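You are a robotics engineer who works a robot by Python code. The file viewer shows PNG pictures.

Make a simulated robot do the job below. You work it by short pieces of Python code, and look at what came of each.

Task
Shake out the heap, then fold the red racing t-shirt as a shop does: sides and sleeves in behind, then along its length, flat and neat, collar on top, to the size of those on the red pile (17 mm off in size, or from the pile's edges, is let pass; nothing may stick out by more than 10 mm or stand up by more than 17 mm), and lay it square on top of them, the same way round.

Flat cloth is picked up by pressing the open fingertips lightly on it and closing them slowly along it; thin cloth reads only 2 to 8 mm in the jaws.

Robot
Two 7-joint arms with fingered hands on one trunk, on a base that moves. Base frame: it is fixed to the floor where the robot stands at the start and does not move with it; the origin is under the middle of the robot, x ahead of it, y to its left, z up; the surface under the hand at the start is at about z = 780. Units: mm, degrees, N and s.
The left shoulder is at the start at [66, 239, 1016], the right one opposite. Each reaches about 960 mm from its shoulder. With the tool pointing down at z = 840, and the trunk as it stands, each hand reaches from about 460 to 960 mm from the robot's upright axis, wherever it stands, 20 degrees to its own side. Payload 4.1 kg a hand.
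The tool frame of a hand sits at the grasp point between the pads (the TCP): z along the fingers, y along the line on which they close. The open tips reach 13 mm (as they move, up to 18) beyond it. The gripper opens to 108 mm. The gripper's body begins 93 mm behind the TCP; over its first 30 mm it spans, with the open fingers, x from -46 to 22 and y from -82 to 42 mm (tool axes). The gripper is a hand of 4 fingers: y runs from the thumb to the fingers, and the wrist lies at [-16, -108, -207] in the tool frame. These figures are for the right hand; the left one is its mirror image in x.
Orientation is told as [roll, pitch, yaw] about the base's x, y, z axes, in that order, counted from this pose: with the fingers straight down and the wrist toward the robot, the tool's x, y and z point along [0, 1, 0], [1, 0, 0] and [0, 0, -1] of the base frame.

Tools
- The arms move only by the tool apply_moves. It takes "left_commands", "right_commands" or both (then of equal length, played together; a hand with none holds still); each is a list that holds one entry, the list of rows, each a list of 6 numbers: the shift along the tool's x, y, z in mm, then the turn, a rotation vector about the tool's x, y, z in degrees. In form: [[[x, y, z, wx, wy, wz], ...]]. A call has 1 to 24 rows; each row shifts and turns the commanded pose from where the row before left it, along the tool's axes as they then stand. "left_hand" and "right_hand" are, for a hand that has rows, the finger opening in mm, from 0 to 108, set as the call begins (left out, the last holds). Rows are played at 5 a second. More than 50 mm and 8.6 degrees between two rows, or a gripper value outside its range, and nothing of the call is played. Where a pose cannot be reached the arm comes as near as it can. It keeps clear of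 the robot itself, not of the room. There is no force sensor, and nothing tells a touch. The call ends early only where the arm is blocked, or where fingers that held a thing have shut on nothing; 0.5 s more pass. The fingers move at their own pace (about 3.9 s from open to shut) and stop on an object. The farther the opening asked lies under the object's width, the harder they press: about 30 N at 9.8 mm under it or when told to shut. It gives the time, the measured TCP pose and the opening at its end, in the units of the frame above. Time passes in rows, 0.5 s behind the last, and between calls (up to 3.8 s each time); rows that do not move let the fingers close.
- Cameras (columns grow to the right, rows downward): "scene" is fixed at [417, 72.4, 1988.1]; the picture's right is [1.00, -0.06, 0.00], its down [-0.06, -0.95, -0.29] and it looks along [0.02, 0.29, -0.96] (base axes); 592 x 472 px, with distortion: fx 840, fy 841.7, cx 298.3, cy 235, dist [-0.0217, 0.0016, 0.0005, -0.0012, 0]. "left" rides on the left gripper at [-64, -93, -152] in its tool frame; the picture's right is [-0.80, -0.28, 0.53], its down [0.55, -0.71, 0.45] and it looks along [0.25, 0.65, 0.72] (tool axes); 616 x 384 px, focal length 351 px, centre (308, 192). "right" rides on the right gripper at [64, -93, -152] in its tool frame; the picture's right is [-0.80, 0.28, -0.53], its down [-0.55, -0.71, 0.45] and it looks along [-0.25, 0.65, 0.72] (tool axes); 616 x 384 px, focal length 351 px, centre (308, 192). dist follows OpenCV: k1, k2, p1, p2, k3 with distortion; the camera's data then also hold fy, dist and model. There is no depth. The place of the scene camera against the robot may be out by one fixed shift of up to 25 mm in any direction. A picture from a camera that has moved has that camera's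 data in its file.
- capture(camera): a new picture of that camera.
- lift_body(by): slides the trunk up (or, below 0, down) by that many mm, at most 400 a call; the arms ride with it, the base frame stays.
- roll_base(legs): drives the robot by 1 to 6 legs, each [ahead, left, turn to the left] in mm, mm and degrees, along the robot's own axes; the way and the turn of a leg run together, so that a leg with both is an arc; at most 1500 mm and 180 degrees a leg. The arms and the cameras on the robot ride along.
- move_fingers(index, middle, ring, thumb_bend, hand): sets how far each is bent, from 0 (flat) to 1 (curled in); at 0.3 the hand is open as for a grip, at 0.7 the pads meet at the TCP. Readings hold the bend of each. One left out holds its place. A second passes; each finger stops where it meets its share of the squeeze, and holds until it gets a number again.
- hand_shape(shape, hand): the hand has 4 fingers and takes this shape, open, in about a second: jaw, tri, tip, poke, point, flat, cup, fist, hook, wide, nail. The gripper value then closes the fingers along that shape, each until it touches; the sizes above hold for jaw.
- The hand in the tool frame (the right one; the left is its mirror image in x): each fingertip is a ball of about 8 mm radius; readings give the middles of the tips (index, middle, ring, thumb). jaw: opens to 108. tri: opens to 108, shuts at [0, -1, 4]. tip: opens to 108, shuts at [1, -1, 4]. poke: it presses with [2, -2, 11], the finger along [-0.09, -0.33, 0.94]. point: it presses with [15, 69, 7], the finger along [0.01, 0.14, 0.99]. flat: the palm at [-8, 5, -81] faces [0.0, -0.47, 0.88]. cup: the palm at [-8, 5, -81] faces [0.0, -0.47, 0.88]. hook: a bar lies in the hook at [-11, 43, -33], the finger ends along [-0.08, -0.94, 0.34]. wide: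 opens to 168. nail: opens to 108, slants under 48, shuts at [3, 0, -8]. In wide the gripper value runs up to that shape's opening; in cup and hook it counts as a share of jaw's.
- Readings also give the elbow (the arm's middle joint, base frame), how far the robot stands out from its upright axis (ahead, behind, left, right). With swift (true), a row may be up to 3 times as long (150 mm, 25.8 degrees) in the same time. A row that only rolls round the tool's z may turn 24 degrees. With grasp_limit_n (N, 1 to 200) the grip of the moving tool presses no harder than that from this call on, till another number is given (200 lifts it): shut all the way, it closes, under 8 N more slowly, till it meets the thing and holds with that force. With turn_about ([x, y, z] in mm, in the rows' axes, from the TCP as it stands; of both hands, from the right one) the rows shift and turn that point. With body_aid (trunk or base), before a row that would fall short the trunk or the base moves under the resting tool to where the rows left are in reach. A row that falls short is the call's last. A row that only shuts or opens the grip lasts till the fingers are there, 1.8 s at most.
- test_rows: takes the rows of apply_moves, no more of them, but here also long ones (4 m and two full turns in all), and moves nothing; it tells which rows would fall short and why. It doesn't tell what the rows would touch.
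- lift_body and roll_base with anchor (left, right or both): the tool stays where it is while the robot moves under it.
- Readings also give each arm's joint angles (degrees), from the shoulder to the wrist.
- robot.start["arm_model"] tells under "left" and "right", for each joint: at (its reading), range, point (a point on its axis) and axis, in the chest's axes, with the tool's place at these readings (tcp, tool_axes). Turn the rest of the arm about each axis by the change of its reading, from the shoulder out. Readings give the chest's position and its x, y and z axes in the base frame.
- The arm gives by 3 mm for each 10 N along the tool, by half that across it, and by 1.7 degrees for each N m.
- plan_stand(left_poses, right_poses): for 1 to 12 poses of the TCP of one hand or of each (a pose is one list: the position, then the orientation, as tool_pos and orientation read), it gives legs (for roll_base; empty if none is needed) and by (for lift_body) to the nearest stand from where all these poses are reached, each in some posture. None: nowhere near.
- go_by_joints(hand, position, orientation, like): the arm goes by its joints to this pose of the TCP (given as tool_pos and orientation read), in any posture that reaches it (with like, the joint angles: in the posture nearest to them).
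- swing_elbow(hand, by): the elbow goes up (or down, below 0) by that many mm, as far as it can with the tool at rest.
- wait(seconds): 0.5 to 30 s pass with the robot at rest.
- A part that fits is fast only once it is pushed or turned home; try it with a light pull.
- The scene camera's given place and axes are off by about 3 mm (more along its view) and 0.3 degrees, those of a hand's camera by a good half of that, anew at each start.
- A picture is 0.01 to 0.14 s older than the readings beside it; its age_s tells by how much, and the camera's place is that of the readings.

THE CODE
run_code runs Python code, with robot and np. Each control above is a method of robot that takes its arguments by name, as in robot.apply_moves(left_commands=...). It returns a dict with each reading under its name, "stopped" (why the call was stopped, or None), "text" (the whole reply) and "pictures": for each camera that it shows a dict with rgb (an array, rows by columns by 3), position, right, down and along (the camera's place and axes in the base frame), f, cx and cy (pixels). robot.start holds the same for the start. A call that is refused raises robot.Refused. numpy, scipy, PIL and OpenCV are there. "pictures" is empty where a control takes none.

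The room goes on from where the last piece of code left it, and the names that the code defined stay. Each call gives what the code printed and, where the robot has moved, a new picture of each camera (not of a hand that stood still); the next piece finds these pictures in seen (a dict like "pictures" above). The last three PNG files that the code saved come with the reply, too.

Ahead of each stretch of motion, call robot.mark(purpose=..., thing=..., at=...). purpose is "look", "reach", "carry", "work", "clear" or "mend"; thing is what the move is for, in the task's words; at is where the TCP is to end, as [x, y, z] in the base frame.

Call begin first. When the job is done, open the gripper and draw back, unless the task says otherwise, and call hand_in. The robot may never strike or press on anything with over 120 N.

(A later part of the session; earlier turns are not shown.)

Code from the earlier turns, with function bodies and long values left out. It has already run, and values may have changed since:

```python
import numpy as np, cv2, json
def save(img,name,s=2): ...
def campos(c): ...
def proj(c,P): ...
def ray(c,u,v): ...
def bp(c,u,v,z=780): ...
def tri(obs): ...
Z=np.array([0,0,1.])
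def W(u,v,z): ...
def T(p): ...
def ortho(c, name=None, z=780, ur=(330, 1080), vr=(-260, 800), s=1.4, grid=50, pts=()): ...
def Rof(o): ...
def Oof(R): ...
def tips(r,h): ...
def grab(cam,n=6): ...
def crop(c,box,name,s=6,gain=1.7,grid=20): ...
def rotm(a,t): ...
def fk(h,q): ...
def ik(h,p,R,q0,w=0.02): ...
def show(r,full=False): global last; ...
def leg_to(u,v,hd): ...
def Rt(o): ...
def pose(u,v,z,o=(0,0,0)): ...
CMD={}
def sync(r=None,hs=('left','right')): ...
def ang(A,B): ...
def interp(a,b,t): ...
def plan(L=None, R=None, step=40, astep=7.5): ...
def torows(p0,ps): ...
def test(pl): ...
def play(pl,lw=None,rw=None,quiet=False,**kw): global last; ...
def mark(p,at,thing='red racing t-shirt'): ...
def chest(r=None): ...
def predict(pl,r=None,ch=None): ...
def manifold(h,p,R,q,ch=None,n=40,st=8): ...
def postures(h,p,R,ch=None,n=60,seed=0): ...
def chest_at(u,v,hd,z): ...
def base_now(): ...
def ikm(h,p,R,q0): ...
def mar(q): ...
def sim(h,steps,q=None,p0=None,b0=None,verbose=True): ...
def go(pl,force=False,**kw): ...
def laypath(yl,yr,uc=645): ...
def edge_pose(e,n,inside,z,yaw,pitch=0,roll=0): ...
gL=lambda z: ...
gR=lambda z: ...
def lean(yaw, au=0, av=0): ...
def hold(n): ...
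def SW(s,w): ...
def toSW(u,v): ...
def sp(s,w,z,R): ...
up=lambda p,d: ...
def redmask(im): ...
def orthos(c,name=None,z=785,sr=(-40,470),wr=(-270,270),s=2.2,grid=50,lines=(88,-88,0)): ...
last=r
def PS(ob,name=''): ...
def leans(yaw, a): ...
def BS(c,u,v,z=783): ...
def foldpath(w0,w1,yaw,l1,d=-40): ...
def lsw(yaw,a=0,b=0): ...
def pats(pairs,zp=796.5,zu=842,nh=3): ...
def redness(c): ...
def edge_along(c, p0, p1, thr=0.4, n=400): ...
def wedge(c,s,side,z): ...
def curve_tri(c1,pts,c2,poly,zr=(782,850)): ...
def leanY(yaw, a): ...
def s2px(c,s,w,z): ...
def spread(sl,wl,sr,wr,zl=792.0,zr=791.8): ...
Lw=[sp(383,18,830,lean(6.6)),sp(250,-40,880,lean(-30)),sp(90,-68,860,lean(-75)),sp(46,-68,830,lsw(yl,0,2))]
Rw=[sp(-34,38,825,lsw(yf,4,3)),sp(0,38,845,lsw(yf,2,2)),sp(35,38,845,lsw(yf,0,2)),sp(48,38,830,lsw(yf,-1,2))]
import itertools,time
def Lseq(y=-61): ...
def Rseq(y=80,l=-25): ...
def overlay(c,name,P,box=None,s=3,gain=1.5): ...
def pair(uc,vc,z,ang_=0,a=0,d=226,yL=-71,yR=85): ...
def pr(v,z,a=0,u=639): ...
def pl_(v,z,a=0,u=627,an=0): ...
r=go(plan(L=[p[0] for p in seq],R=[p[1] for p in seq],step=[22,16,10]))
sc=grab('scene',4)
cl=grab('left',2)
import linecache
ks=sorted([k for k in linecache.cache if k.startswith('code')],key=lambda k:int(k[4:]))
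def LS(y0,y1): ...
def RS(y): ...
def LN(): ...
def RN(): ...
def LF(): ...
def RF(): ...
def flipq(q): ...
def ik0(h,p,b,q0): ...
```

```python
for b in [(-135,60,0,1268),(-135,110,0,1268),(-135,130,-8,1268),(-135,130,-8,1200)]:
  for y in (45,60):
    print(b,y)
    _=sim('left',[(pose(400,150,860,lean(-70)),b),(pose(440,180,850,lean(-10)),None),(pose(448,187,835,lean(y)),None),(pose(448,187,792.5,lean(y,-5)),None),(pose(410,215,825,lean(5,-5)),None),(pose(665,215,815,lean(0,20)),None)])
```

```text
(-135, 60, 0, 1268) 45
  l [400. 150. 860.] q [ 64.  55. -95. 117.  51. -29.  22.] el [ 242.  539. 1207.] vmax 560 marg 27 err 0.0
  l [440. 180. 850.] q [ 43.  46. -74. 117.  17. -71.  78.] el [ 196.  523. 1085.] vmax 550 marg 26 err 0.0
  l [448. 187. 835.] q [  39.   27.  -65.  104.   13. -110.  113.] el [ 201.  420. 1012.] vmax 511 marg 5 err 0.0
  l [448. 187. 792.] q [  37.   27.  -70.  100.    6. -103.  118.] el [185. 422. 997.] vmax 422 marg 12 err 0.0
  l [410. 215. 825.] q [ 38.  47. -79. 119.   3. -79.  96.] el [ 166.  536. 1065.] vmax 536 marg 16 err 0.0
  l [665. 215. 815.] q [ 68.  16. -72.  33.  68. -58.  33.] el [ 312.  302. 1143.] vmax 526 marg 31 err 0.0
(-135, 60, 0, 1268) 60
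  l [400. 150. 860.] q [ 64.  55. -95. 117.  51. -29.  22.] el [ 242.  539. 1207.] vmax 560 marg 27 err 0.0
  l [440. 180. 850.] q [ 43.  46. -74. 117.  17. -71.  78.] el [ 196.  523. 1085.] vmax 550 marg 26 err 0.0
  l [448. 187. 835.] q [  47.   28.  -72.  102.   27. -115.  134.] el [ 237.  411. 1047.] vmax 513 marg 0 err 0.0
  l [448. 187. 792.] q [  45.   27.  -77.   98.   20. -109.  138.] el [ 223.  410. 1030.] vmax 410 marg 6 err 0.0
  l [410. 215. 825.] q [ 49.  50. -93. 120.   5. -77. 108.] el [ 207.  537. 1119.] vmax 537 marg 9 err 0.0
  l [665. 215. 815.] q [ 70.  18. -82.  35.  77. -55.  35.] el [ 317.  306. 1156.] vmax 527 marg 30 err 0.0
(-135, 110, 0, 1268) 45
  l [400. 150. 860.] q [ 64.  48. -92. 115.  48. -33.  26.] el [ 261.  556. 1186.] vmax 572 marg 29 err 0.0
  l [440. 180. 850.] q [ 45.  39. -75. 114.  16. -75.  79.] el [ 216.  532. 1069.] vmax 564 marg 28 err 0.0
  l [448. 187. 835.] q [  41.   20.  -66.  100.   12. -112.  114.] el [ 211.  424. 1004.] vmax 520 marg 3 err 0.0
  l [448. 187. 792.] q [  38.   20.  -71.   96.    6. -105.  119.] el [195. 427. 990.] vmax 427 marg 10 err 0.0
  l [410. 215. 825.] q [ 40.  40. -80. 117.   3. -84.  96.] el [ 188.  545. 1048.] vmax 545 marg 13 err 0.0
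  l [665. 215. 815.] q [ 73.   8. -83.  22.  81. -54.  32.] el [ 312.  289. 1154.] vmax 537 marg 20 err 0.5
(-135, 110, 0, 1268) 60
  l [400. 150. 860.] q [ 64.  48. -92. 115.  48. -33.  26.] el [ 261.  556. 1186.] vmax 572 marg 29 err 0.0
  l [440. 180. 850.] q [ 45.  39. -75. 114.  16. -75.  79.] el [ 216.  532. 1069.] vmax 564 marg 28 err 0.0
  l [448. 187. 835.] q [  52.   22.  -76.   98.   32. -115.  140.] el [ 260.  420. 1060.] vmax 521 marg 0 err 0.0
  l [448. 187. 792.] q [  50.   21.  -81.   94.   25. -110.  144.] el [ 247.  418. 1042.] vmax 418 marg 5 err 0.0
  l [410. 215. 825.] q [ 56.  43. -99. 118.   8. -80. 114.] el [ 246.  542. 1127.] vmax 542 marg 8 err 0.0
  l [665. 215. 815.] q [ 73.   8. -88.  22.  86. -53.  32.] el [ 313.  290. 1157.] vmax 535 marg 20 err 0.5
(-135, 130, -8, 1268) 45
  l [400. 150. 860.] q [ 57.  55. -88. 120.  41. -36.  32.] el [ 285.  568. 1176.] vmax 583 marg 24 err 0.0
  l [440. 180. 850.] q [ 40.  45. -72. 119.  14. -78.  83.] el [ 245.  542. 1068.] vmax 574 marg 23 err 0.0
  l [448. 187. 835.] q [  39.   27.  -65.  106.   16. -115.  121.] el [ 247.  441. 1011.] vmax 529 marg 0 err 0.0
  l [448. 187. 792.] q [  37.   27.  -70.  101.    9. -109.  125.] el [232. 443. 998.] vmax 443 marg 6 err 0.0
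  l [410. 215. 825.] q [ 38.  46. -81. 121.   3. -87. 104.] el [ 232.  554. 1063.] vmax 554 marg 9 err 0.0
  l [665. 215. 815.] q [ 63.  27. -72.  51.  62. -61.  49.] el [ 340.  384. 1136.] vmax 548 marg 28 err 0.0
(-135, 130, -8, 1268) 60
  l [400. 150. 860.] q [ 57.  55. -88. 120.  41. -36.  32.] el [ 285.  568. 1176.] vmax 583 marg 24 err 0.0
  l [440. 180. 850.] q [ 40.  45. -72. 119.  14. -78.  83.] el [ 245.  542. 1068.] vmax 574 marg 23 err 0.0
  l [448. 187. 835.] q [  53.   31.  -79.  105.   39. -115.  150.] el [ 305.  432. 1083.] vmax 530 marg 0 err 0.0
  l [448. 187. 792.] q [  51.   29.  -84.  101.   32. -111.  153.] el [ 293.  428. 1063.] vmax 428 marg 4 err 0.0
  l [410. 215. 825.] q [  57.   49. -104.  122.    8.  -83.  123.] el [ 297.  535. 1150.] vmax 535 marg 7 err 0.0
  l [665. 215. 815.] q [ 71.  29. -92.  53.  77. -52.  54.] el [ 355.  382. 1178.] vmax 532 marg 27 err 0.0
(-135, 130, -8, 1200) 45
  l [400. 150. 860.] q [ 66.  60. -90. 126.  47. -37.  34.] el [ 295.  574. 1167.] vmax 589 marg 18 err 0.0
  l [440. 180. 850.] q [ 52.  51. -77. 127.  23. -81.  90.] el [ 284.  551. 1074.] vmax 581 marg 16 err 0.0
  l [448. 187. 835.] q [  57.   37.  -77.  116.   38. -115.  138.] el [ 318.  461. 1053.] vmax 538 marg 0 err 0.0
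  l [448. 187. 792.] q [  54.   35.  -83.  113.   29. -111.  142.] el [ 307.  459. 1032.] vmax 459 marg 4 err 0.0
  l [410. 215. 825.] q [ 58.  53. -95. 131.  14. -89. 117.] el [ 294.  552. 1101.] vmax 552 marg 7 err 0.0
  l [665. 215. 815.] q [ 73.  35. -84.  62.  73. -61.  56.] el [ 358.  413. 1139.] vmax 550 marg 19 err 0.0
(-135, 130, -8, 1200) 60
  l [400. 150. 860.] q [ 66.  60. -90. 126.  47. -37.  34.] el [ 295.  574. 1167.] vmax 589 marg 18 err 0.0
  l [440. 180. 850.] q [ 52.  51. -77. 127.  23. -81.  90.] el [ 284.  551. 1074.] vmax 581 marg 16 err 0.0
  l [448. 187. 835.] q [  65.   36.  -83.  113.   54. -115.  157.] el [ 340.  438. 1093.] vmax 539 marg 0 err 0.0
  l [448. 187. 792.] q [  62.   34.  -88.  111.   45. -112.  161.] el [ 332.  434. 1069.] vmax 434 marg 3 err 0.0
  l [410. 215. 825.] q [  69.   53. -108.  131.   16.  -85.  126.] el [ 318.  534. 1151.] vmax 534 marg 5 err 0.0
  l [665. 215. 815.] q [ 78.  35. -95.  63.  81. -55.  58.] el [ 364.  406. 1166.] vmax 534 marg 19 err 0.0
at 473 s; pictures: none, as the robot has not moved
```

```python
def LN(): return [pose(510,262,845,lean(-76)),pose(440,193,835,lean(-115)),pose(440,193,792.5,lean(-115)),pose(412,212,825,lean(-145,-5)),pose(470,212,890,lean(-130,3)),pose(540,212,905,lean(-120,8)),pose(640,212,850,lean(-108,12)),pose(670,212,815,lean(-105,14)),pose(700,212,815,lean(-100,0))]
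def RN(y=150): return [pose(738,258,850,lean(86)),pose(560,-50,870,lean(y-20)),pose(492,-110,835,lean(y)),pose(492,-110,792.5,lean(y,-5)),pose(540,-110,828,lean(y,8)),pose(595,-110,808,lean(y,16)),pose(630,-110,806,lean(y,-10))]
def LF(): return [pose(800,170,835,lean(-60)),pose(800,170,792.5,lean(-60)),pose(835,215,830,lean(-14)),pose(715,215,900,lean(-10,-12)),pose(600,215,815,lean(-10,-22)),pose(550,215,815,lean(-10,-5))]
def RF(y=140): return [pose(770,-75,835,lean(y)),pose(770,-75,792.5,lean(y,0)),pose(715,-90,828,lean(y,-11)),pose(665,-95,809,lean(y,-20)),pose(630,-95,805,lean(y,5))]
q1,_=sim('left',[(p,None) for p in LN()]);q2,_=sim('right',[(p,None) for p in RN()])
for b in [(39,46,20,1268),(90,46,10,1268),(95,30,5,1200)]:
    print(b)
    sim('left',[(pose(720,200,860,lean(-80)),b)]+[(p,None) for p in LF()],q=q1,p0=LN()[-1]);sim('right',[(pose(680,-90,860,lean(140)),b)]+[(p,None) for p in RF()],q=q2,p0=RN()[-1])
```

```text
l [510. 262. 845.] q [  83.   43. -112.  110.   93.  -16.  -24.] el [ 322.  562. 1277.] vmax 562 marg 34 err 0.0
  l [440. 193. 835.] q [  77.   35. -100.  110.  110.  -41.  -65.] el [ 346.  527. 1230.] vmax 560 marg 34 err 0.0
  l [440. 193. 792.] q [  74.   33. -101.  105.  108.  -40.  -67.] el [ 346.  517. 1200.] vmax 517 marg 39 err 0.0
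  l [412. 212. 825.] q [  78.   33. -101.  111.  109.  -53.  -87.] el [ 356.  513. 1230.] vmax 517 marg 33 err 0.0
  l [470. 212. 890.] q [ 81.  34. -92. 100. 125. -61. -84.] el [ 361.  511. 1252.] vmax 513 marg 38 err 0.0
  l [540. 212. 905.] q [ 81.  27. -88.  81. 131. -70. -83.] el [ 381.  476. 1243.] vmax 495 marg 33 err 0.0
  l [640. 212. 850.] q [ 73.  -2. -52.  21.  98. -94. -93.] el [ 406.  307. 1161.] vmax 446 marg 19 err 1.2
  l [670. 212. 815.] q [ 70.  -3. -46.  21.  91. -90. -92.] el [ 401.  305. 1146.] vmax 305 marg 19 err 34.7
  l [700. 212. 815.] q [ 71.  -2. -48.  21.  91. -78. -95.] el [ 402.  307. 1148.] vmax 307 marg 19 err 22.1
  r [738. 258. 850.] q [ 63.  28. -73.  46. -71.  44. 126.] el [ 558. -112. 1138.] vmax -112 marg 44 err 0.0
  r [560. -50. 870.] q [ 42.  69. -67.  95. -64.  61.  87.] el [ 480. -393. 1182.] vmax -150 marg 48 err 0.0
  r [ 492. -110.  835.] q [ 36.  73. -70. 100. -68.  66.  70.] el [ 456. -418. 1182.] vmax -406 marg 44 err 0.0
  r [ 492. -110.  792.] q [ 34.  71. -71.  99. -74.  60.  69.] el [ 452. -415. 1164.] vmax -415 marg 45 err 0.0
  r [ 540. -110.  828.] q [ 40.  66. -70.  84. -61.  79.  62.] el [ 478. -384. 1158.] vmax -384 marg 36 err 0.0
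  r [ 595. -110.  808.] q [ 44.  56. -72.  59. -57.  93.  53.] el [ 507. -323. 1126.] vmax -323 marg 22 err 0.0
  r [ 630. -110.  806.] q [ 42.  65. -69.  78. -70.  69.  58.] el [ 489. -374. 1162.] vmax -342 marg 30 err 0.0
(39, 46, 20, 1268)
  l [720. 200. 860.] q [  82.   -8. -113.    2.  164.  -70.  -88.] el [ 409.  256. 1175.] vmax 277 marg 0 err 7.0
  l [800. 170. 835.] q [ 74.  -5. -56.  21.  91. -51. -55.] el [ 406.  283. 1160.] vmax 296 marg 18 err 24.0
  l [800. 170. 792.] q [ 71.  -6. -57.  21.  91. -47. -57.] el [ 398.  283. 1139.] vmax 283 marg 17 err 36.5
  l [835. 215. 830.] q [ 76.  -5. -95.  21.  90. -30.  13.] el [ 404.  276. 1154.] vmax 284 marg 18 err 29.1
  l [715. 215. 900.] q [105. -23. 147.  61. -50. -44. -86.] el [ 408.  173. 1276.] vmax 191 marg 0 err 74.4
  l [600. 215. 815.] q [  92.  -23.  147.   84.  -17.  -73. -124.] el [ 405.  196. 1204.] vmax 196 marg 0 err 114.9
  l [550. 215. 815.] q [  96.  -23.  147.   85.  -37.  -68. -109.] el [ 408.  188. 1231.] vmax 191 marg 0 err 126.0
  r [680. -90. 860.] q [ 49.  60. -67.  64. -60.  81.  62.] el [ 517. -334. 1166.] vmax -334 marg 34 err 0.0
  r [770. -75. 835.] q [ 58.  42. -72.  23. -59.  93.  44.] el [ 555. -208. 1142.] vmax -208 marg 21 err 0.0
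  r [770. -75. 792.] q [  60.   34. -117.    7.  -17.   92.   33.] el [ 547. -165. 1111.] vmax -165 marg 5 err 0.6
  r [715. -90. 828.] q [  69.   62. -112.   68.  -33.   55.   45.] el [ 549. -307. 1246.] vmax -307 marg 35 err 0.0
  r [665. -95. 809.] q [  69.   69. -114.   86.  -42.   35.   50.] el [ 530. -344. 1262.] vmax -344 marg 33 err 0.0
  r [630. -95. 805.] q [  65.   61. -114.   70.  -28.   63.   47.] el [ 545. -310. 1224.] vmax -310 marg 33 err 0.0
(90, 46, 10, 1268)
  l [720. 200. 860.] q [  93.  -23.  125.   61.  -58.  -85. -120.] el [ 482.  132. 1221.] vmax 192 marg 0 err 0.9
  l [800. 170. 835.] q [ 88. -19. 123.  43. -57. -66. -95.] el [ 489.  162. 1202.] vmax 162 marg 2 err 0.0
  l [800. 170. 792.] q [ 82. -17. 122.  35. -57. -61. -94.] el [ 489.  186. 1173.] vmax 186 marg 6 err 0.0
  l [835. 215. 830.] q [ 92. -23. 131.  51. -64. -37. -59.] el [ 480.  133. 1212.] vmax 173 marg 0 err 0.0
  l [715. 215. 900.] q [ 109.  -23.  147.   93.  -34.  -59. -102.] el [ 472.   99. 1298.] vmax 109 marg 0 err 57.9
  l [600. 215. 815.] q [  91.  -23.  147.  108.   -9.  -88. -127.] el [ 476.  131. 1200.] vmax 131 marg 0 err 90.6
  l [550. 215. 815.] q [  96.  -23.  147.  111.  -27.  -81. -118.] el [ 478.  123. 1227.] vmax 126 marg 0 err 95.5
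  r [680. -90. 860.] q [ 54.  51. -70.  68. -65.  81.  67.] el [ 530. -356. 1153.] vmax -356 marg 34 err 0.0
  r [770. -75. 835.] q [ 61.  35. -73.  32. -63.  90.  51.] el [ 567. -247. 1139.] vmax -247 marg 25 err 0.0
  r [770. -75. 792.] q [ 60.  29. -74.  20. -63.  90.  44.] el [ 563. -213. 1116.] vmax -213 marg 18 err 0.0
  r [715. -90. 828.] q [ 53.  51. -70.  67. -70.  72.  63.] el [ 527. -355. 1146.] vmax -355 marg 43 err 0.0
  r [665. -95. 809.] q [ 47.  58. -71.  85. -81.  58.  71.] el [ 495. -402. 1148.] vmax -402 marg 57 err 0.0
  r [630. -95. 805.] q [ 48.  50. -72.  69. -64.  79.  66.] el [ 512. -362. 1121.] vmax -362 marg 36 err 0.0
(95, 30, 5, 1200)
  l [720. 200. 860.] q [  66.  -23.   64.   75.  -17. -115.  -99.] el [ 469.  117. 1041.] vmax 201 marg 0 err 19.4
  l [800. 170. 835.] q [ 61. -22.  50.  69.  -8. -96. -74.] el [ 458.  125. 1017.] vmax 125 marg 0 err 0.0
  l [800. 170. 792.] q [ 58. -21.  50.  65.  -7. -91. -75.] el [ 453.  133. 1004.] vmax 133 marg 2 err 0.0
  l [835. 215. 830.] q [ 52. -23.  38.  74. -19. -75. -30.] el [430. 125. 980.] vmax 126 marg 0 err 0.0
  l [715. 215. 900.] q [ 25. -23.   6. 114. -13. -87. -20.] el [320. 131. 889.] vmax 131 marg 0 err 0.0
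  l [600. 215. 815.] q [ -9. -23. -10. 128.  -6. -65. -26.] el [138. 123. 848.] vmax 131 marg 0 err 0.0
  l [550. 215. 815.] q [ -5. -23. -10. 132. -13. -88. -21.] el [163. 123. 849.] vmax 123 marg 0 err 0.0
  r [680. -90. 860.] q [ 62.  47. -70.  69. -64.  86.  73.] el [ 531. -370. 1113.] vmax -370 marg 29 err 0.0
  r [770. -75. 835.] q [ 68.  32. -73.  35. -63.  94.  56.] el [ 566. -267. 1105.] vmax -267 marg 21 err 0.0
  r [770. -75. 792.] q [ 66.  28. -74.  27. -63.  92.  51.] el [ 562. -246. 1083.] vmax -246 marg 23 err 0.0
  r [715. -90. 828.] q [ 61.  47. -70.  69. -70.  77.  69.] el [ 529. -371. 1107.] vmax -371 marg 38 err 0.0
  r [665. -95. 809.] q [ 56.  54. -71.  88. -80.  65.  78.] el [ 498. -419. 1105.] vmax -419 marg 50 err 0.0
  r [630. -95. 805.] q [ 56.  47. -72.  72. -64.  83.  73.] el [ 513. -382. 1079.] vmax -382 marg 32 err 0.0
at 473 s; pictures: none, as the robot has not moved
```

```python
def LN(): return [pose(440,193,835,lean(-115)),pose(440,193,792.5,lean(-115)),pose(412,212,825,lean(-145,-5)),pose(470,212,890,lean(-135,0)),pose(540,212,905,lean(-125,5)),pose(640,212,850,lean(-115,8)),pose(672,212,815,lean(-110,10)),pose(695,212,815,lean(-100,0))]
out=[]
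for b in itertools.product((75,100),(40,80,120),(-5,5,15),(1190,1268)):
    q1,r1=sim('left',[(pose(510,262,845,lean(-76)),None),(LN()[0],b)]+[(p,None) for p in LN()[1:]]+[(pose(720,200,860,lean(-80)),None)]+[(p,None) for p in LF()],verbose=False)
    q2,r2=sim('right',[(RN()[0],None),(RN()[1],b)]+[(p,None) for p in RN()[2:]]+[(pose(680,-90,860,lean(140)),None)]+[(p,None) for p in RF()],verbose=False)
    r1=np.array(r1);r2=np.array(r2)
    out.append((min(r1[:,2].min(),r2[:,2].min())-10*max(r1[:,0].max(),r2[:,0].max()),b,r1[:,2].round(),r1[:,1].max().round(),r2[:,2].round()))
out.sort(key=lambda x:-x[0])
for o in out[:8]: print(round(o[0]),*o[1:])
```

```text
-14 (75, 120, 15, 1190) [34. 18. 21. 17. 22. 32. 31. 32. 34. 36. 35. 32.  0. 30. 26. 18.] 573.0 [44. 39. 34. 34. 31. 19. 26. 28. 20. 22. 38. 52. 32.]
-17 (75, 80, 15, 1268) [34. 23. 28. 23. 26. 35. 33. 33. 35. 36. 33. 27.  0. 37. 36. 26.] 564.0 [44. 45. 41. 42. 36. 23. 31. 34. 25. 22. 44. 58. 36.]
-55 (75, 120, 15, 1268) [34. 24. 29. 24. 28. 36. 34. 29. 35. 38. 28. 21.  0. 32. 30. 28.] 567.0 [44. 46. 41. 42. 35. 22. 29. 33. 23. 21. 43. 58. 35.]
-153 (100, 120, 15, 1268) [34. 20. 25. 20. 23. 34. 33. 34. 36. 37. 32. 29.  0. 39. 34. 25.] 569.0 [44. 41. 37. 39. 38. 25. 32. 36. 27. 28. 45. 54. 38.]
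-192 (75, 120, 5, 1190) [34. 10. 13.  9. 13. 26. 28. 28. 31. 34. 31. 32.  0. 21. 17. 12.] 573.0 [44. 42. 36. 40. 26. 14. 21. 24. 15. 13. 34. 47. 27.]
-544 (100, 120, -5, 1190) [34.  0.  5.  0.  0.  0.  1.  2.  4.  8. 13. 18. 22. 16. 11.  3.] 593.0 [44. 39. 33. 39. 23. 12. 19. 22.  8.  0.  9.  9.  6.]
-688 (75, 40, -5, 1268) [34.  9. 15.  8. 11. 22. 24. 23. 24. 23. 17. 18.  0.  0.  0.  0.] 562.0 [44. 44. 38. 44. 27. 14. 22. 26.  0.  0.  8. 10.  7.]
-694 (100, 40, -5, 1268) [34.  6. 12.  5.  6. 17. 25. 23. 25. 23. 15. 17.  0.  0.  0.  0.] 563.0 [44. 46. 40. 46. 30. 17. 25. 29.  0.  0. 11. 11.  9.]
at 473 s; pictures: none, as the robot has not moved
```

```python
SO=np.array([630.,-112.]);SA=0.8
L0,R0=CMD['left'],CMD['right']
mark('clear',up(R0,50))
go(plan(L=[up(L0,-2)],R=[up(R0,-2)]),lw=24,rw=24,quiet=True)
play(hold(2),quiet=True)
Lw=[up(L0,25),pose(505,255,850,lean(-80)),pose(460,215,855,lean(-105)),pose(440,193,840,lean(-115))]
Rw=[up(R0,25),pose(730,240,865,lean(88)),pose(560,-40,875,lean(132)),pose(492,-108,840,lean(148))]
mark('reach',Rw[-1])
r=go(plan(L=Lw,R=Rw,step=[12,22,42,30]),quiet=True)
r=robot.roll_base(legs=[leg_to(80,85,15)],anchor='both');show(r);sync()
sc=grab('scene',4);cl=grab('left',2);cr=grab('right',2)
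print(orthos(sc,'a.png',sr=(-50,460),wr=(-250,250),s=2.3))
```

```text
Traceback (most recent call last):
  File "code186", line 6, in <module>
    Lw=[up(L0,25),pose(505,255,850,lean(-80)),pose(460,215,855,lean(-105)),pose(440,193,840,lean(-115))]
                                   ~~~~^^^^^
  File "code42", line 4, in lean
    return Rot.from_rotvec(np.radians(au)*V-np.radians(av)*U).as_matrix()@Rt((0,0,yaw))
                                                                          ~~^^^^^^^^^^^
  File "code9", line 4, in Rt
    def Rt(o): return RT@Rof(o)
                         ~~~^^^
  File "code3", line 26, in Rof
    def Rof(o): return Rot.from_euler('xyz',o,degrees=True).as_matrix()@R0
                       ~~~~~~~~~~~~~~~~~~~~~~~~~~~~~~~~~~~~~~~~~~~~~~~~^~~
ValueError: setting an array element with a sequence. The requested array has an inhomogeneous shape after 2 dimensions. The detected shape was (2, 3) + inhomogeneous part.
at 475 s; pictures: scene, right, left
```

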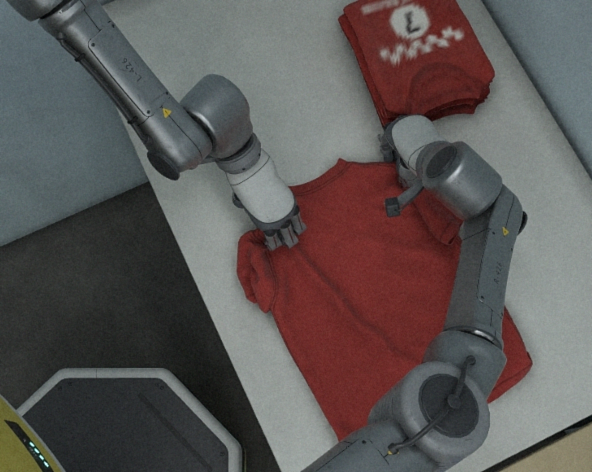

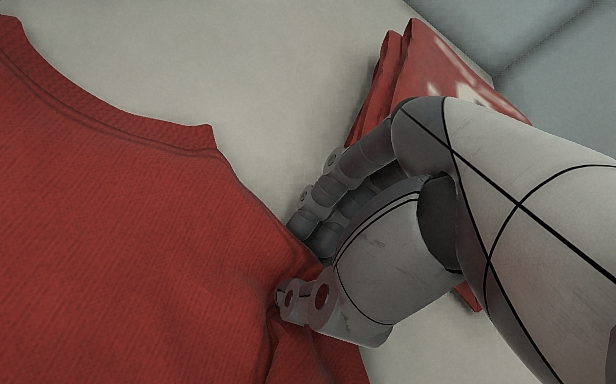

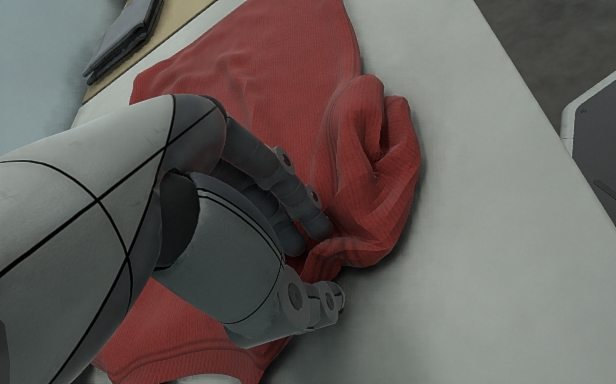

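```python
R0=np.array([[0,1,0],[1,0,0],[0,0,-1.]])
print(ang(Rof(last['left_orientation']),CMD['left'][1]),ang(Rof(last['right_orientation']),CMD['right'][1]))
Lw=[up(CMD['left'],27),pose(505,255,850,lean(-80)),pose(460,215,855,lean(-105)),pose(440,193,840,lean(-115))]
Rw=[up(CMD['right'],27),pose(730,240,865,lean(88)),pose(560,-40,875,lean(132)),pose(492,-108,840,lean(148))]
mark('reach',Rw[-1])
r=go(plan(L=Lw,R=Rw,step=[12,22,42,30]),quiet=True)
r=robot.roll_base(legs=[leg_to(80,85,15)],anchor='both');show(r);sync()
sc=grab('scene',4);cl=grab('left',2);cr=grab('right',2)
print(orthos(sc,'a.png',sr=(-50,460),wr=(-250,250),s=2.3))
```

```text
0.0 0.0
t=482.3 stopped=None
 left: uvz=[441.  192.2 839.7] rpy_t=[-2.00e-01  1.00e-01 -1.15e+02] w=24.8 q=[81.3, 38.6, -109.8, 123.3, 93.9, -27.7, -44.4] el=[ 425.  548. 1256.]
 right: uvz=[ 492.1 -108.1  839.2] rpy_t=[  0.2  -0.2 147.9] w=25.6 q=[36.2, 74.1, -70.8, 106.4, -70.9, 65.1, 72.1] el=[ 455. -421. 1188.]
 base uv=[87. 80.] hd=15.2 chest z=1268.1
{10: (-18, 97), 40: (-82, 151), 70: (-149, 153), 100: (-152, 155), 130: (-153, 155), 160: (-154, 155), 190: (-157, 152), 220: (-157, 149), 250: (-156, 153), 280: (-158, 195), 310: (-137, 185), 340: (-124, 168), 370: (-102, 147), 400: (-93, 93)}
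at 482 s; pictures: scene, right, left, a.png
```

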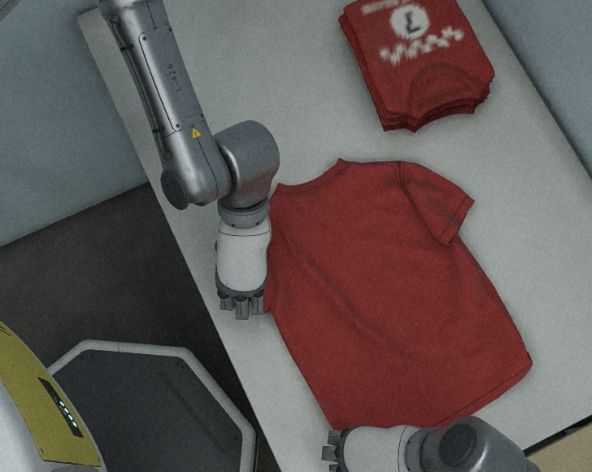

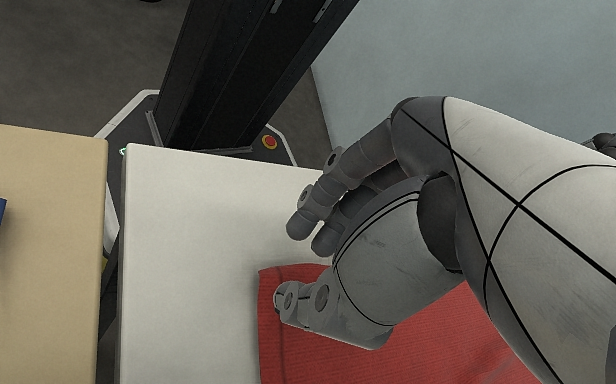

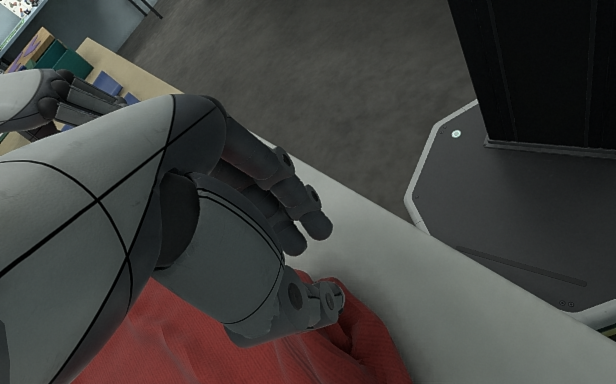

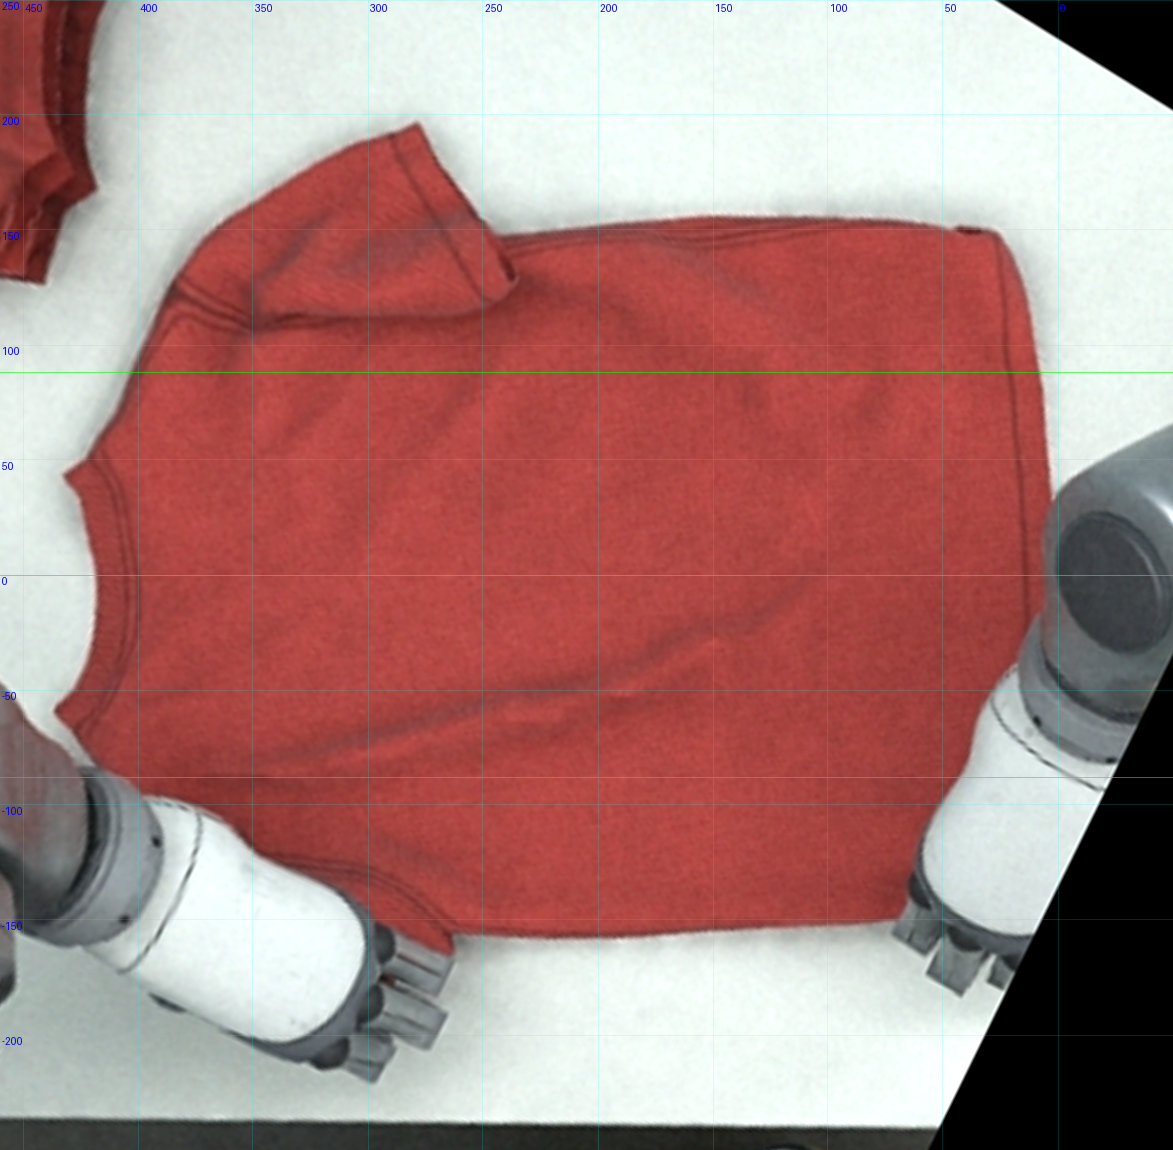

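```python
SO=np.array([634.,-112.]);SA=2.6
for p in [(259,270),(280,266),(325,263),(258,330),(260,383)]:
    print(p,[BS(cr,*p,z) for z in (783,790)],T(bp(cr,*p,786)).round())
print(curve_tri(sc,[(335,428),(325,408),(310,380)],cr,[(259,270),(325,263),(400,270),(466,280)]))
overlay(cl,'a.png',tips(last,'left')-Z*50,box=(200,180,450,384),s=4,gain=2.2)
overlay(cr,'b.png',tips(last,'right')-Z*50,box=(180,180,430,384),s=4)
for h in CMD: print(h,np.array([np.r_[toSW(*T(t)[:2]),t[2]] for t in tips(last,h)]).round(0).tolist())
```

```text
(259, 270) [array([  14., -155.]), array([  11., -154.])] [ 479. -106.  786.]
(280, 266) [array([  31., -157.]), array([  27., -155.])] [477. -90. 786.]
(325, 263) [array([  70., -156.]), array([  65., -155.])] [476. -51. 786.]
(258, 330) [array([   7., -119.]), array([   3., -118.])] [ 515. -112.  786.]
(260, 383) [array([  3., -90.]), array([ -1., -91.])] [ 544. -115.  786.]
[([75.0, -149.0], 799.5, 0.2), ([107.0, -148.0], 790.5, 0.5), ([152.0, -147.0], 782.0, 3.0)]
left [[300.0, -196.0, 835.0], [290.0, -179.0, 835.0], [282.0, -164.0, 839.0], [331.0, -168.0, 837.0]]
right [[15.0, -162.0, 835.0], [29.0, -152.0, 835.0], [44.0, -143.0, 839.0], [-0.0, -124.0, 836.0]]
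at 482 s; pictures: a.png, b.png
```

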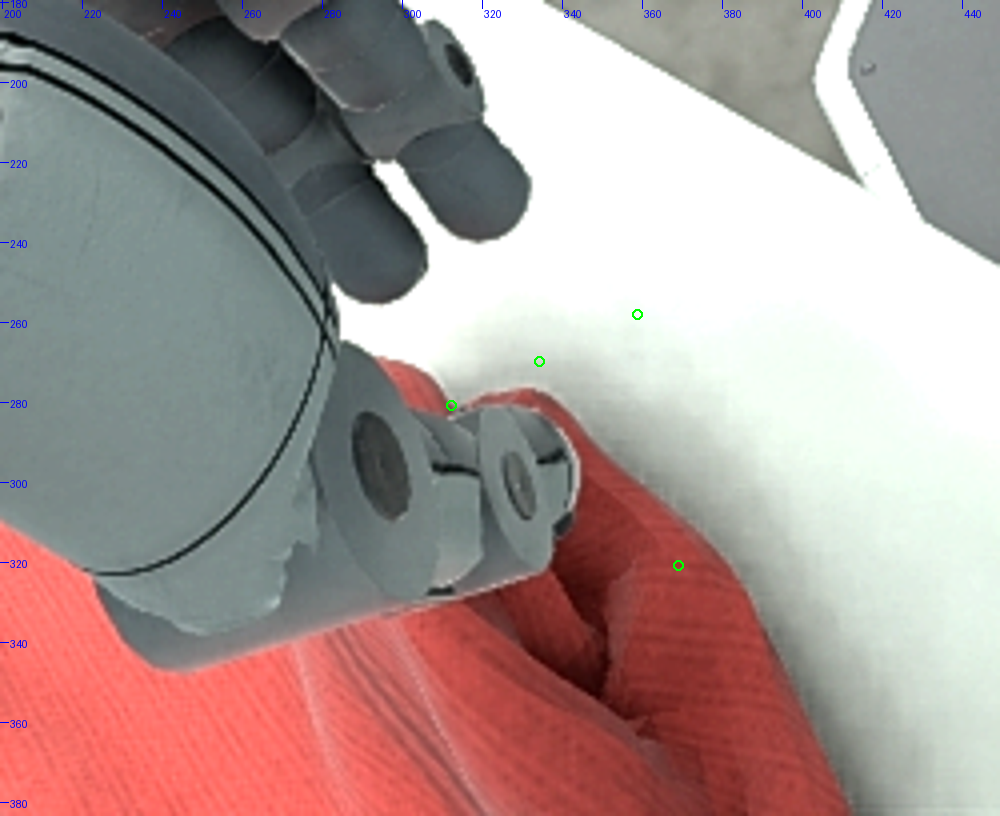

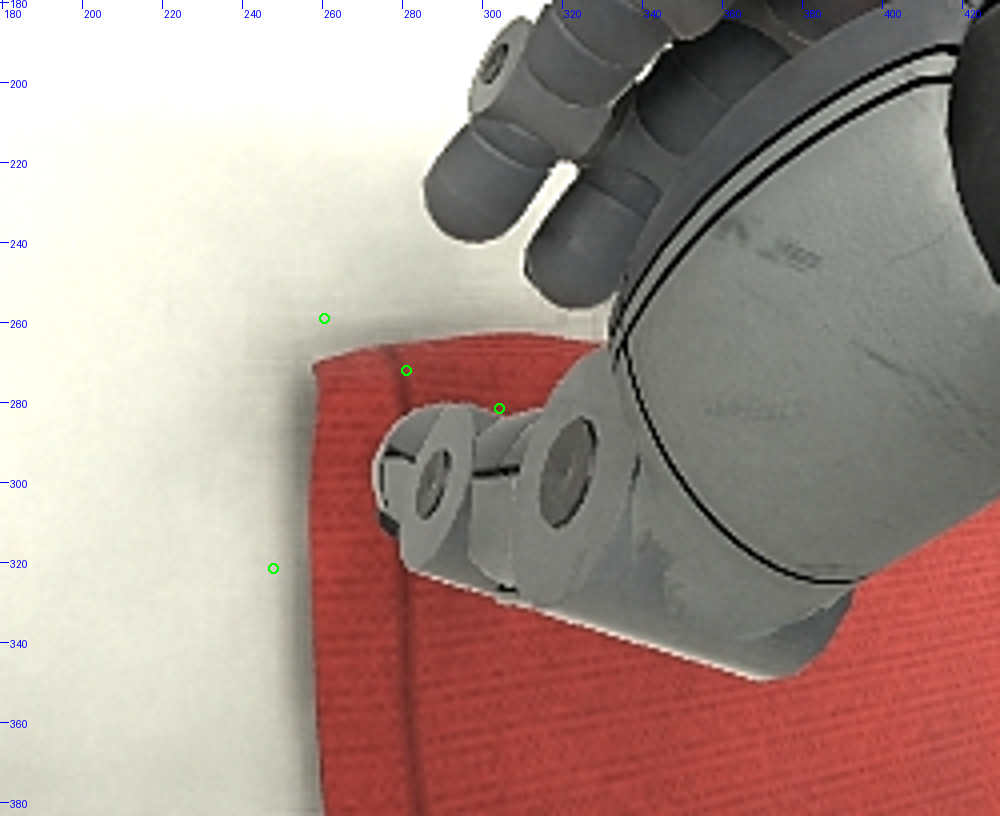

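```python
GL=pose(442,192.5,792.5,lean(-115));GR=sp(24,-143,792.5,lean(160,-4))
mark('reach',GR)
go(plan(L=[up(GL,14),GL],R=[up(GR,14),GR],step=[17,5]),lw=27,rw=32,quiet=True)
play(hold(7),lw=0,rw=0,quiet=True)
L1=pose(438,194,812,lean(-122));L2=pose(414,211,828,lean(-145,-5))
mark('work',L2)
r=go(plan(L=[L1,L2],R=[up(GR,5),sp(23,-141,806,lean(160,-3))],step=[10,9]))
sc=grab('scene',4);cl=grab('left',2);cr=grab('right',2)
print(orthos(sc,'a.png',sr=(-50,460),wr=(-270,230),s=2.3))
```

```text
t=489.6 stopped=None
 left: uvz=[414.  210.4 828.4] rpy_t=[   2.7    3.9 -144.7] w=0.0 q=[82.1, 35.1, -109.7, 123.4, 100.2, -40.7, -72.7] el=[ 438.  527. 1254.]
 right: uvz=[492.3 -95.5 806. ] rpy_t=[ -0.9   3.1 160. ] w=0.0 q=[38.3, 68.2, -73.7, 103.9, -78.8, 68.0, 67.4] el=[ 475. -396. 1163.]
 base uv=[87. 80.] hd=15.2 chest z=1268.5
 err {'left': [-0.0, -0.6, 0.4], 'right': [0.2, -0.0, 0.0]}
{10: (43, 117), 40: (20, 142), 70: (-113, 146), 100: (-140, 149), 130: (-144, 151), 160: (-148, 151), 190: (-151, 149), 220: (-155, 147), 250: (-157, 168), 280: (-173, 197), 310: (-191, 187), 340: (-174, 169), 370: (-127, 147), 400: (-103, 93)}
at 492 s; pictures: scene, right, left, a.png
```

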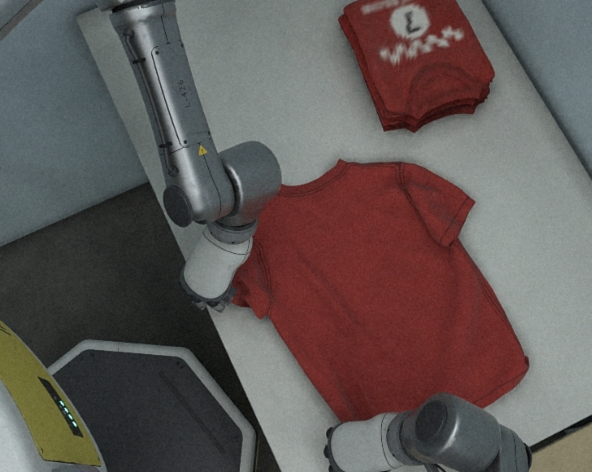

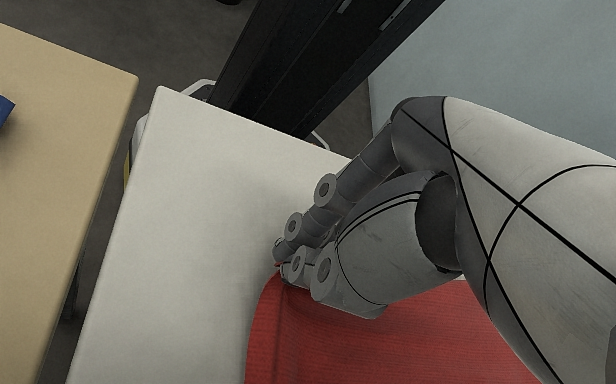

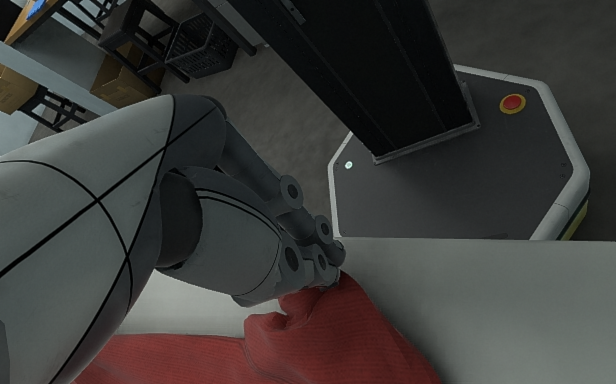

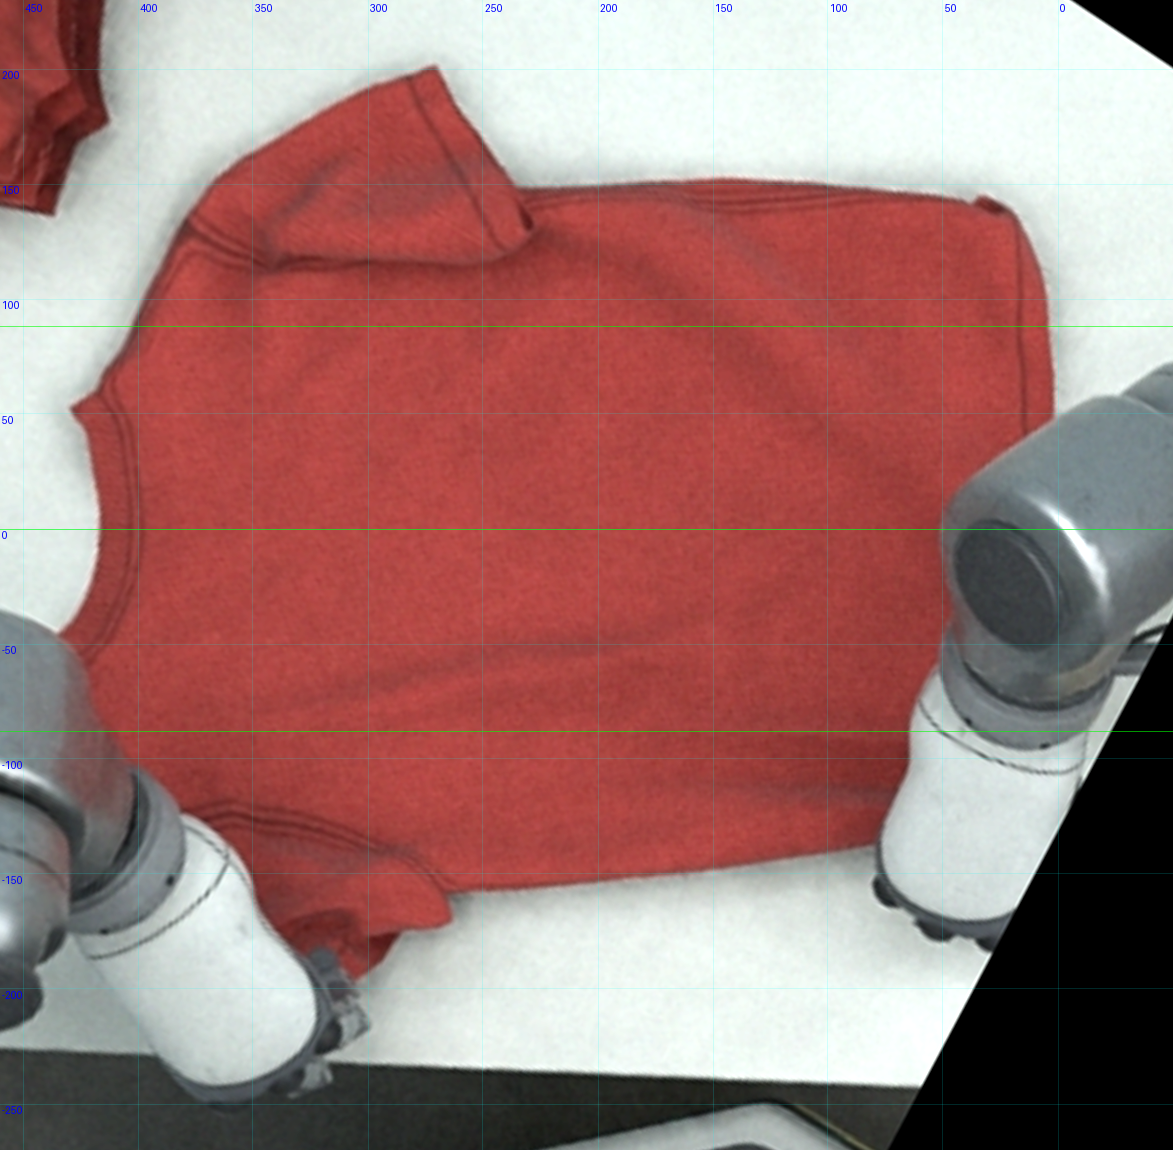

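```python
Lw=[sp(339,-195,866,lean(-142,-4)),sp(339,-145,903,lean(-136,0)),sp(338,-85,916,lean(-128,4)),sp(338,-30,899,lean(-121,7)),sp(337,8,864,lean(-116,9)),sp(336,22,836,lean(-113,10)),sp(336,26,824,lean(-112,10))]
Rw=[sp(22,-129,821,lean(160,0)),sp(21,-109,833,lean(160,4)),sp(21,-87,837,lean(160,8)),sp(21,-66,831,lean(160,11)),sp(21,-52,820,lean(160,14)),sp(21,-46,812,lean(160,16)),sp(21,-44,809,lean(160,16))]
pl=plan(L=Lw,R=Rw,step=20);predict(pl)
mark('work',Lw[-1])
r=go(pl)
sc=grab('scene',4);cl=grab('left',2);cr=grab('right',2)
print(orthos(sc,'a.png',z=788,sr=(-50,460),wr=(-200,230),s=2.4))
```

```text
left q [ 75.  20. -89.  60. 132. -69. -86.] elbow [ 465.  444. 1187.] vmax 544.0 zmin 1187.0 err 0.0
right q [ 46.  54. -75.  67. -61.  94.  50.] elbow [ 529. -316. 1124.] vmax -316.0 zmin 1124.0 err 0.0
t=497.6 stopped=None
 left: uvz=[644.4 224.5 823.8] rpy_t=[  -9.4   -3.6 -112. ] w=0.0 q=[75.5, 20.8, -89.8, 61.5, 131.9, -68.5, -85.4] el=[ 463.  449. 1189.]
 right: uvz=[589.6 -92.6 809. ] rpy_t=[  5.3 -15.1 159.2] w=0.0 q=[45.9, 54.7, -74.6, 68.2, -61.0, 93.5, 50.1] el=[ 525. -318. 1127.]
 base uv=[87. 80.] hd=15.2 chest z=1267.1
 err {'left': [-0.3, -0.3, -0.2], 'right': [0.5, 0.4, 0.0]}
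{10: (-78, -56), 40: (-79, 141), 70: (-80, 146), 100: (-80, 148), 130: (-79, 150), 160: (-78, 150), 190: (-77, 148), 220: (-77, 148), 250: (-77, 168), 280: (-74, 196), 310: (-75, 185), 340: (-75, 168), 370: (-75, 144), 400: (-75, 55)}
at 498 s; pictures: scene, right, left, a.png
```

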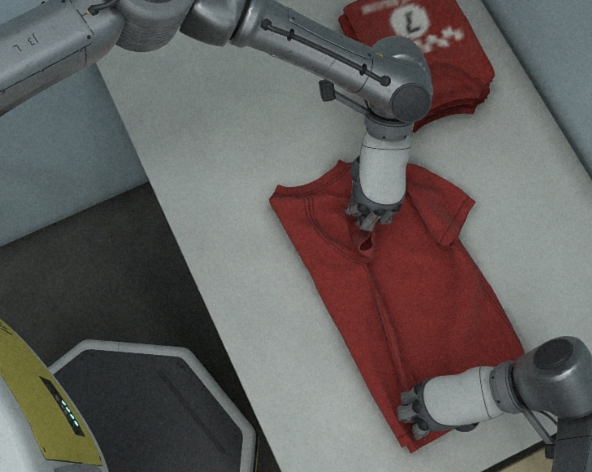

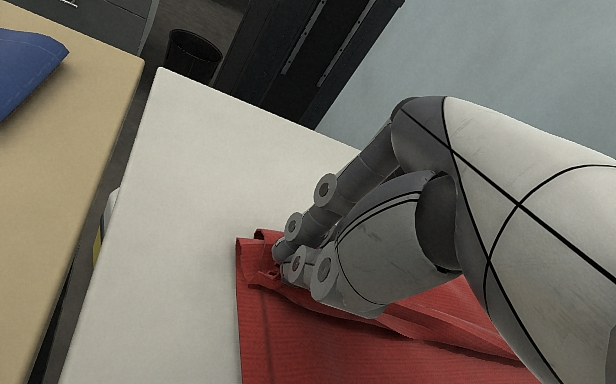

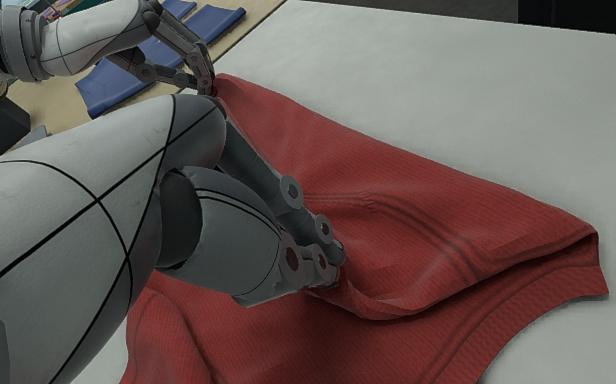

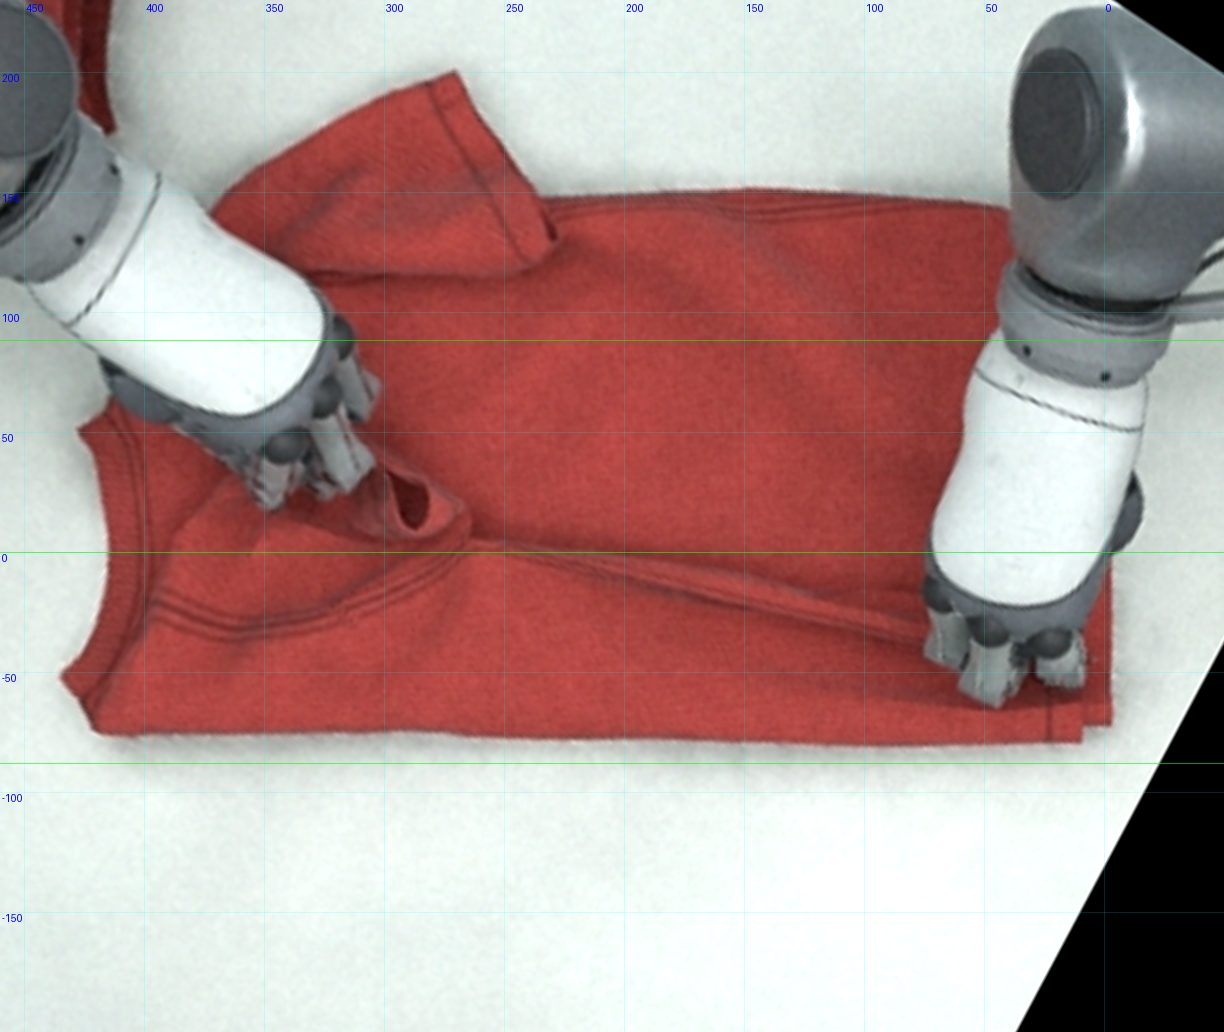

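```python
Lw=[sp(337,2,860,lean(-116,8)),sp(338,-40,890,lean(-122,5)),sp(338,-90,899,lean(-128,2)),sp(338,-135,886,lean(-134,-2)),sp(338,-135,886,lean(-134,-2)),
    sp(338,-88,901,lean(-130,3)),sp(338,-35,892,lean(-125,7)),sp(337,5,861,lean(-121,9)),sp(336,22,834,lean(-118,10)),sp(336,27,822,lean(-118,10))]
pl=plan(L=Lw,step=22);predict(pl)
mark('mend',Lw[-1])
r=go(pl)
sc=grab('scene',4);cl=grab('left',2);cr=grab('right',2)
print(orthos(sc,'a.png',z=788,sr=(-50,460),wr=(-200,230),s=2.4))
```

```text
left q [ 75.  18. -88.  55. 131. -75. -92.] elbow [ 469.  428. 1179.] vmax 543.0 zmin 1179.0 err 0.0
t=502.9 stopped=None
 left: uvz=[645.5 224.5 821.4] rpy_t=[  -9.    -4.7 -117.7] w=0.0 q=[75.5, 17.9, -89.6, 56.0, 132.6, -73.8, -92.0] el=[ 466.  431. 1184.]
 right: uvz=[589.8 -92.9 809. ] rpy_t=[  5.3 -15.1 159.2] w=0.0 q=[45.9, 54.6, -74.6, 68.2, -61.1, 93.5, 50.1] el=[ 525. -318. 1127.]
 base uv=[87. 80.] hd=15.2 chest z=1267.7
 err {'left': [-0.2, -0.3, -0.6]}
{10: (-78, -57), 40: (-79, 141), 70: (-80, 146), 100: (-81, 148), 130: (-80, 150), 160: (-79, 150), 190: (-78, 148), 220: (-78, 148), 250: (-78, 168), 280: (-75, 196), 310: (-75, 185), 340: (-75, 168), 370: (-76, 42), 400: (-77, 59)}
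at 503 s; pictures: scene, left, a.png
```

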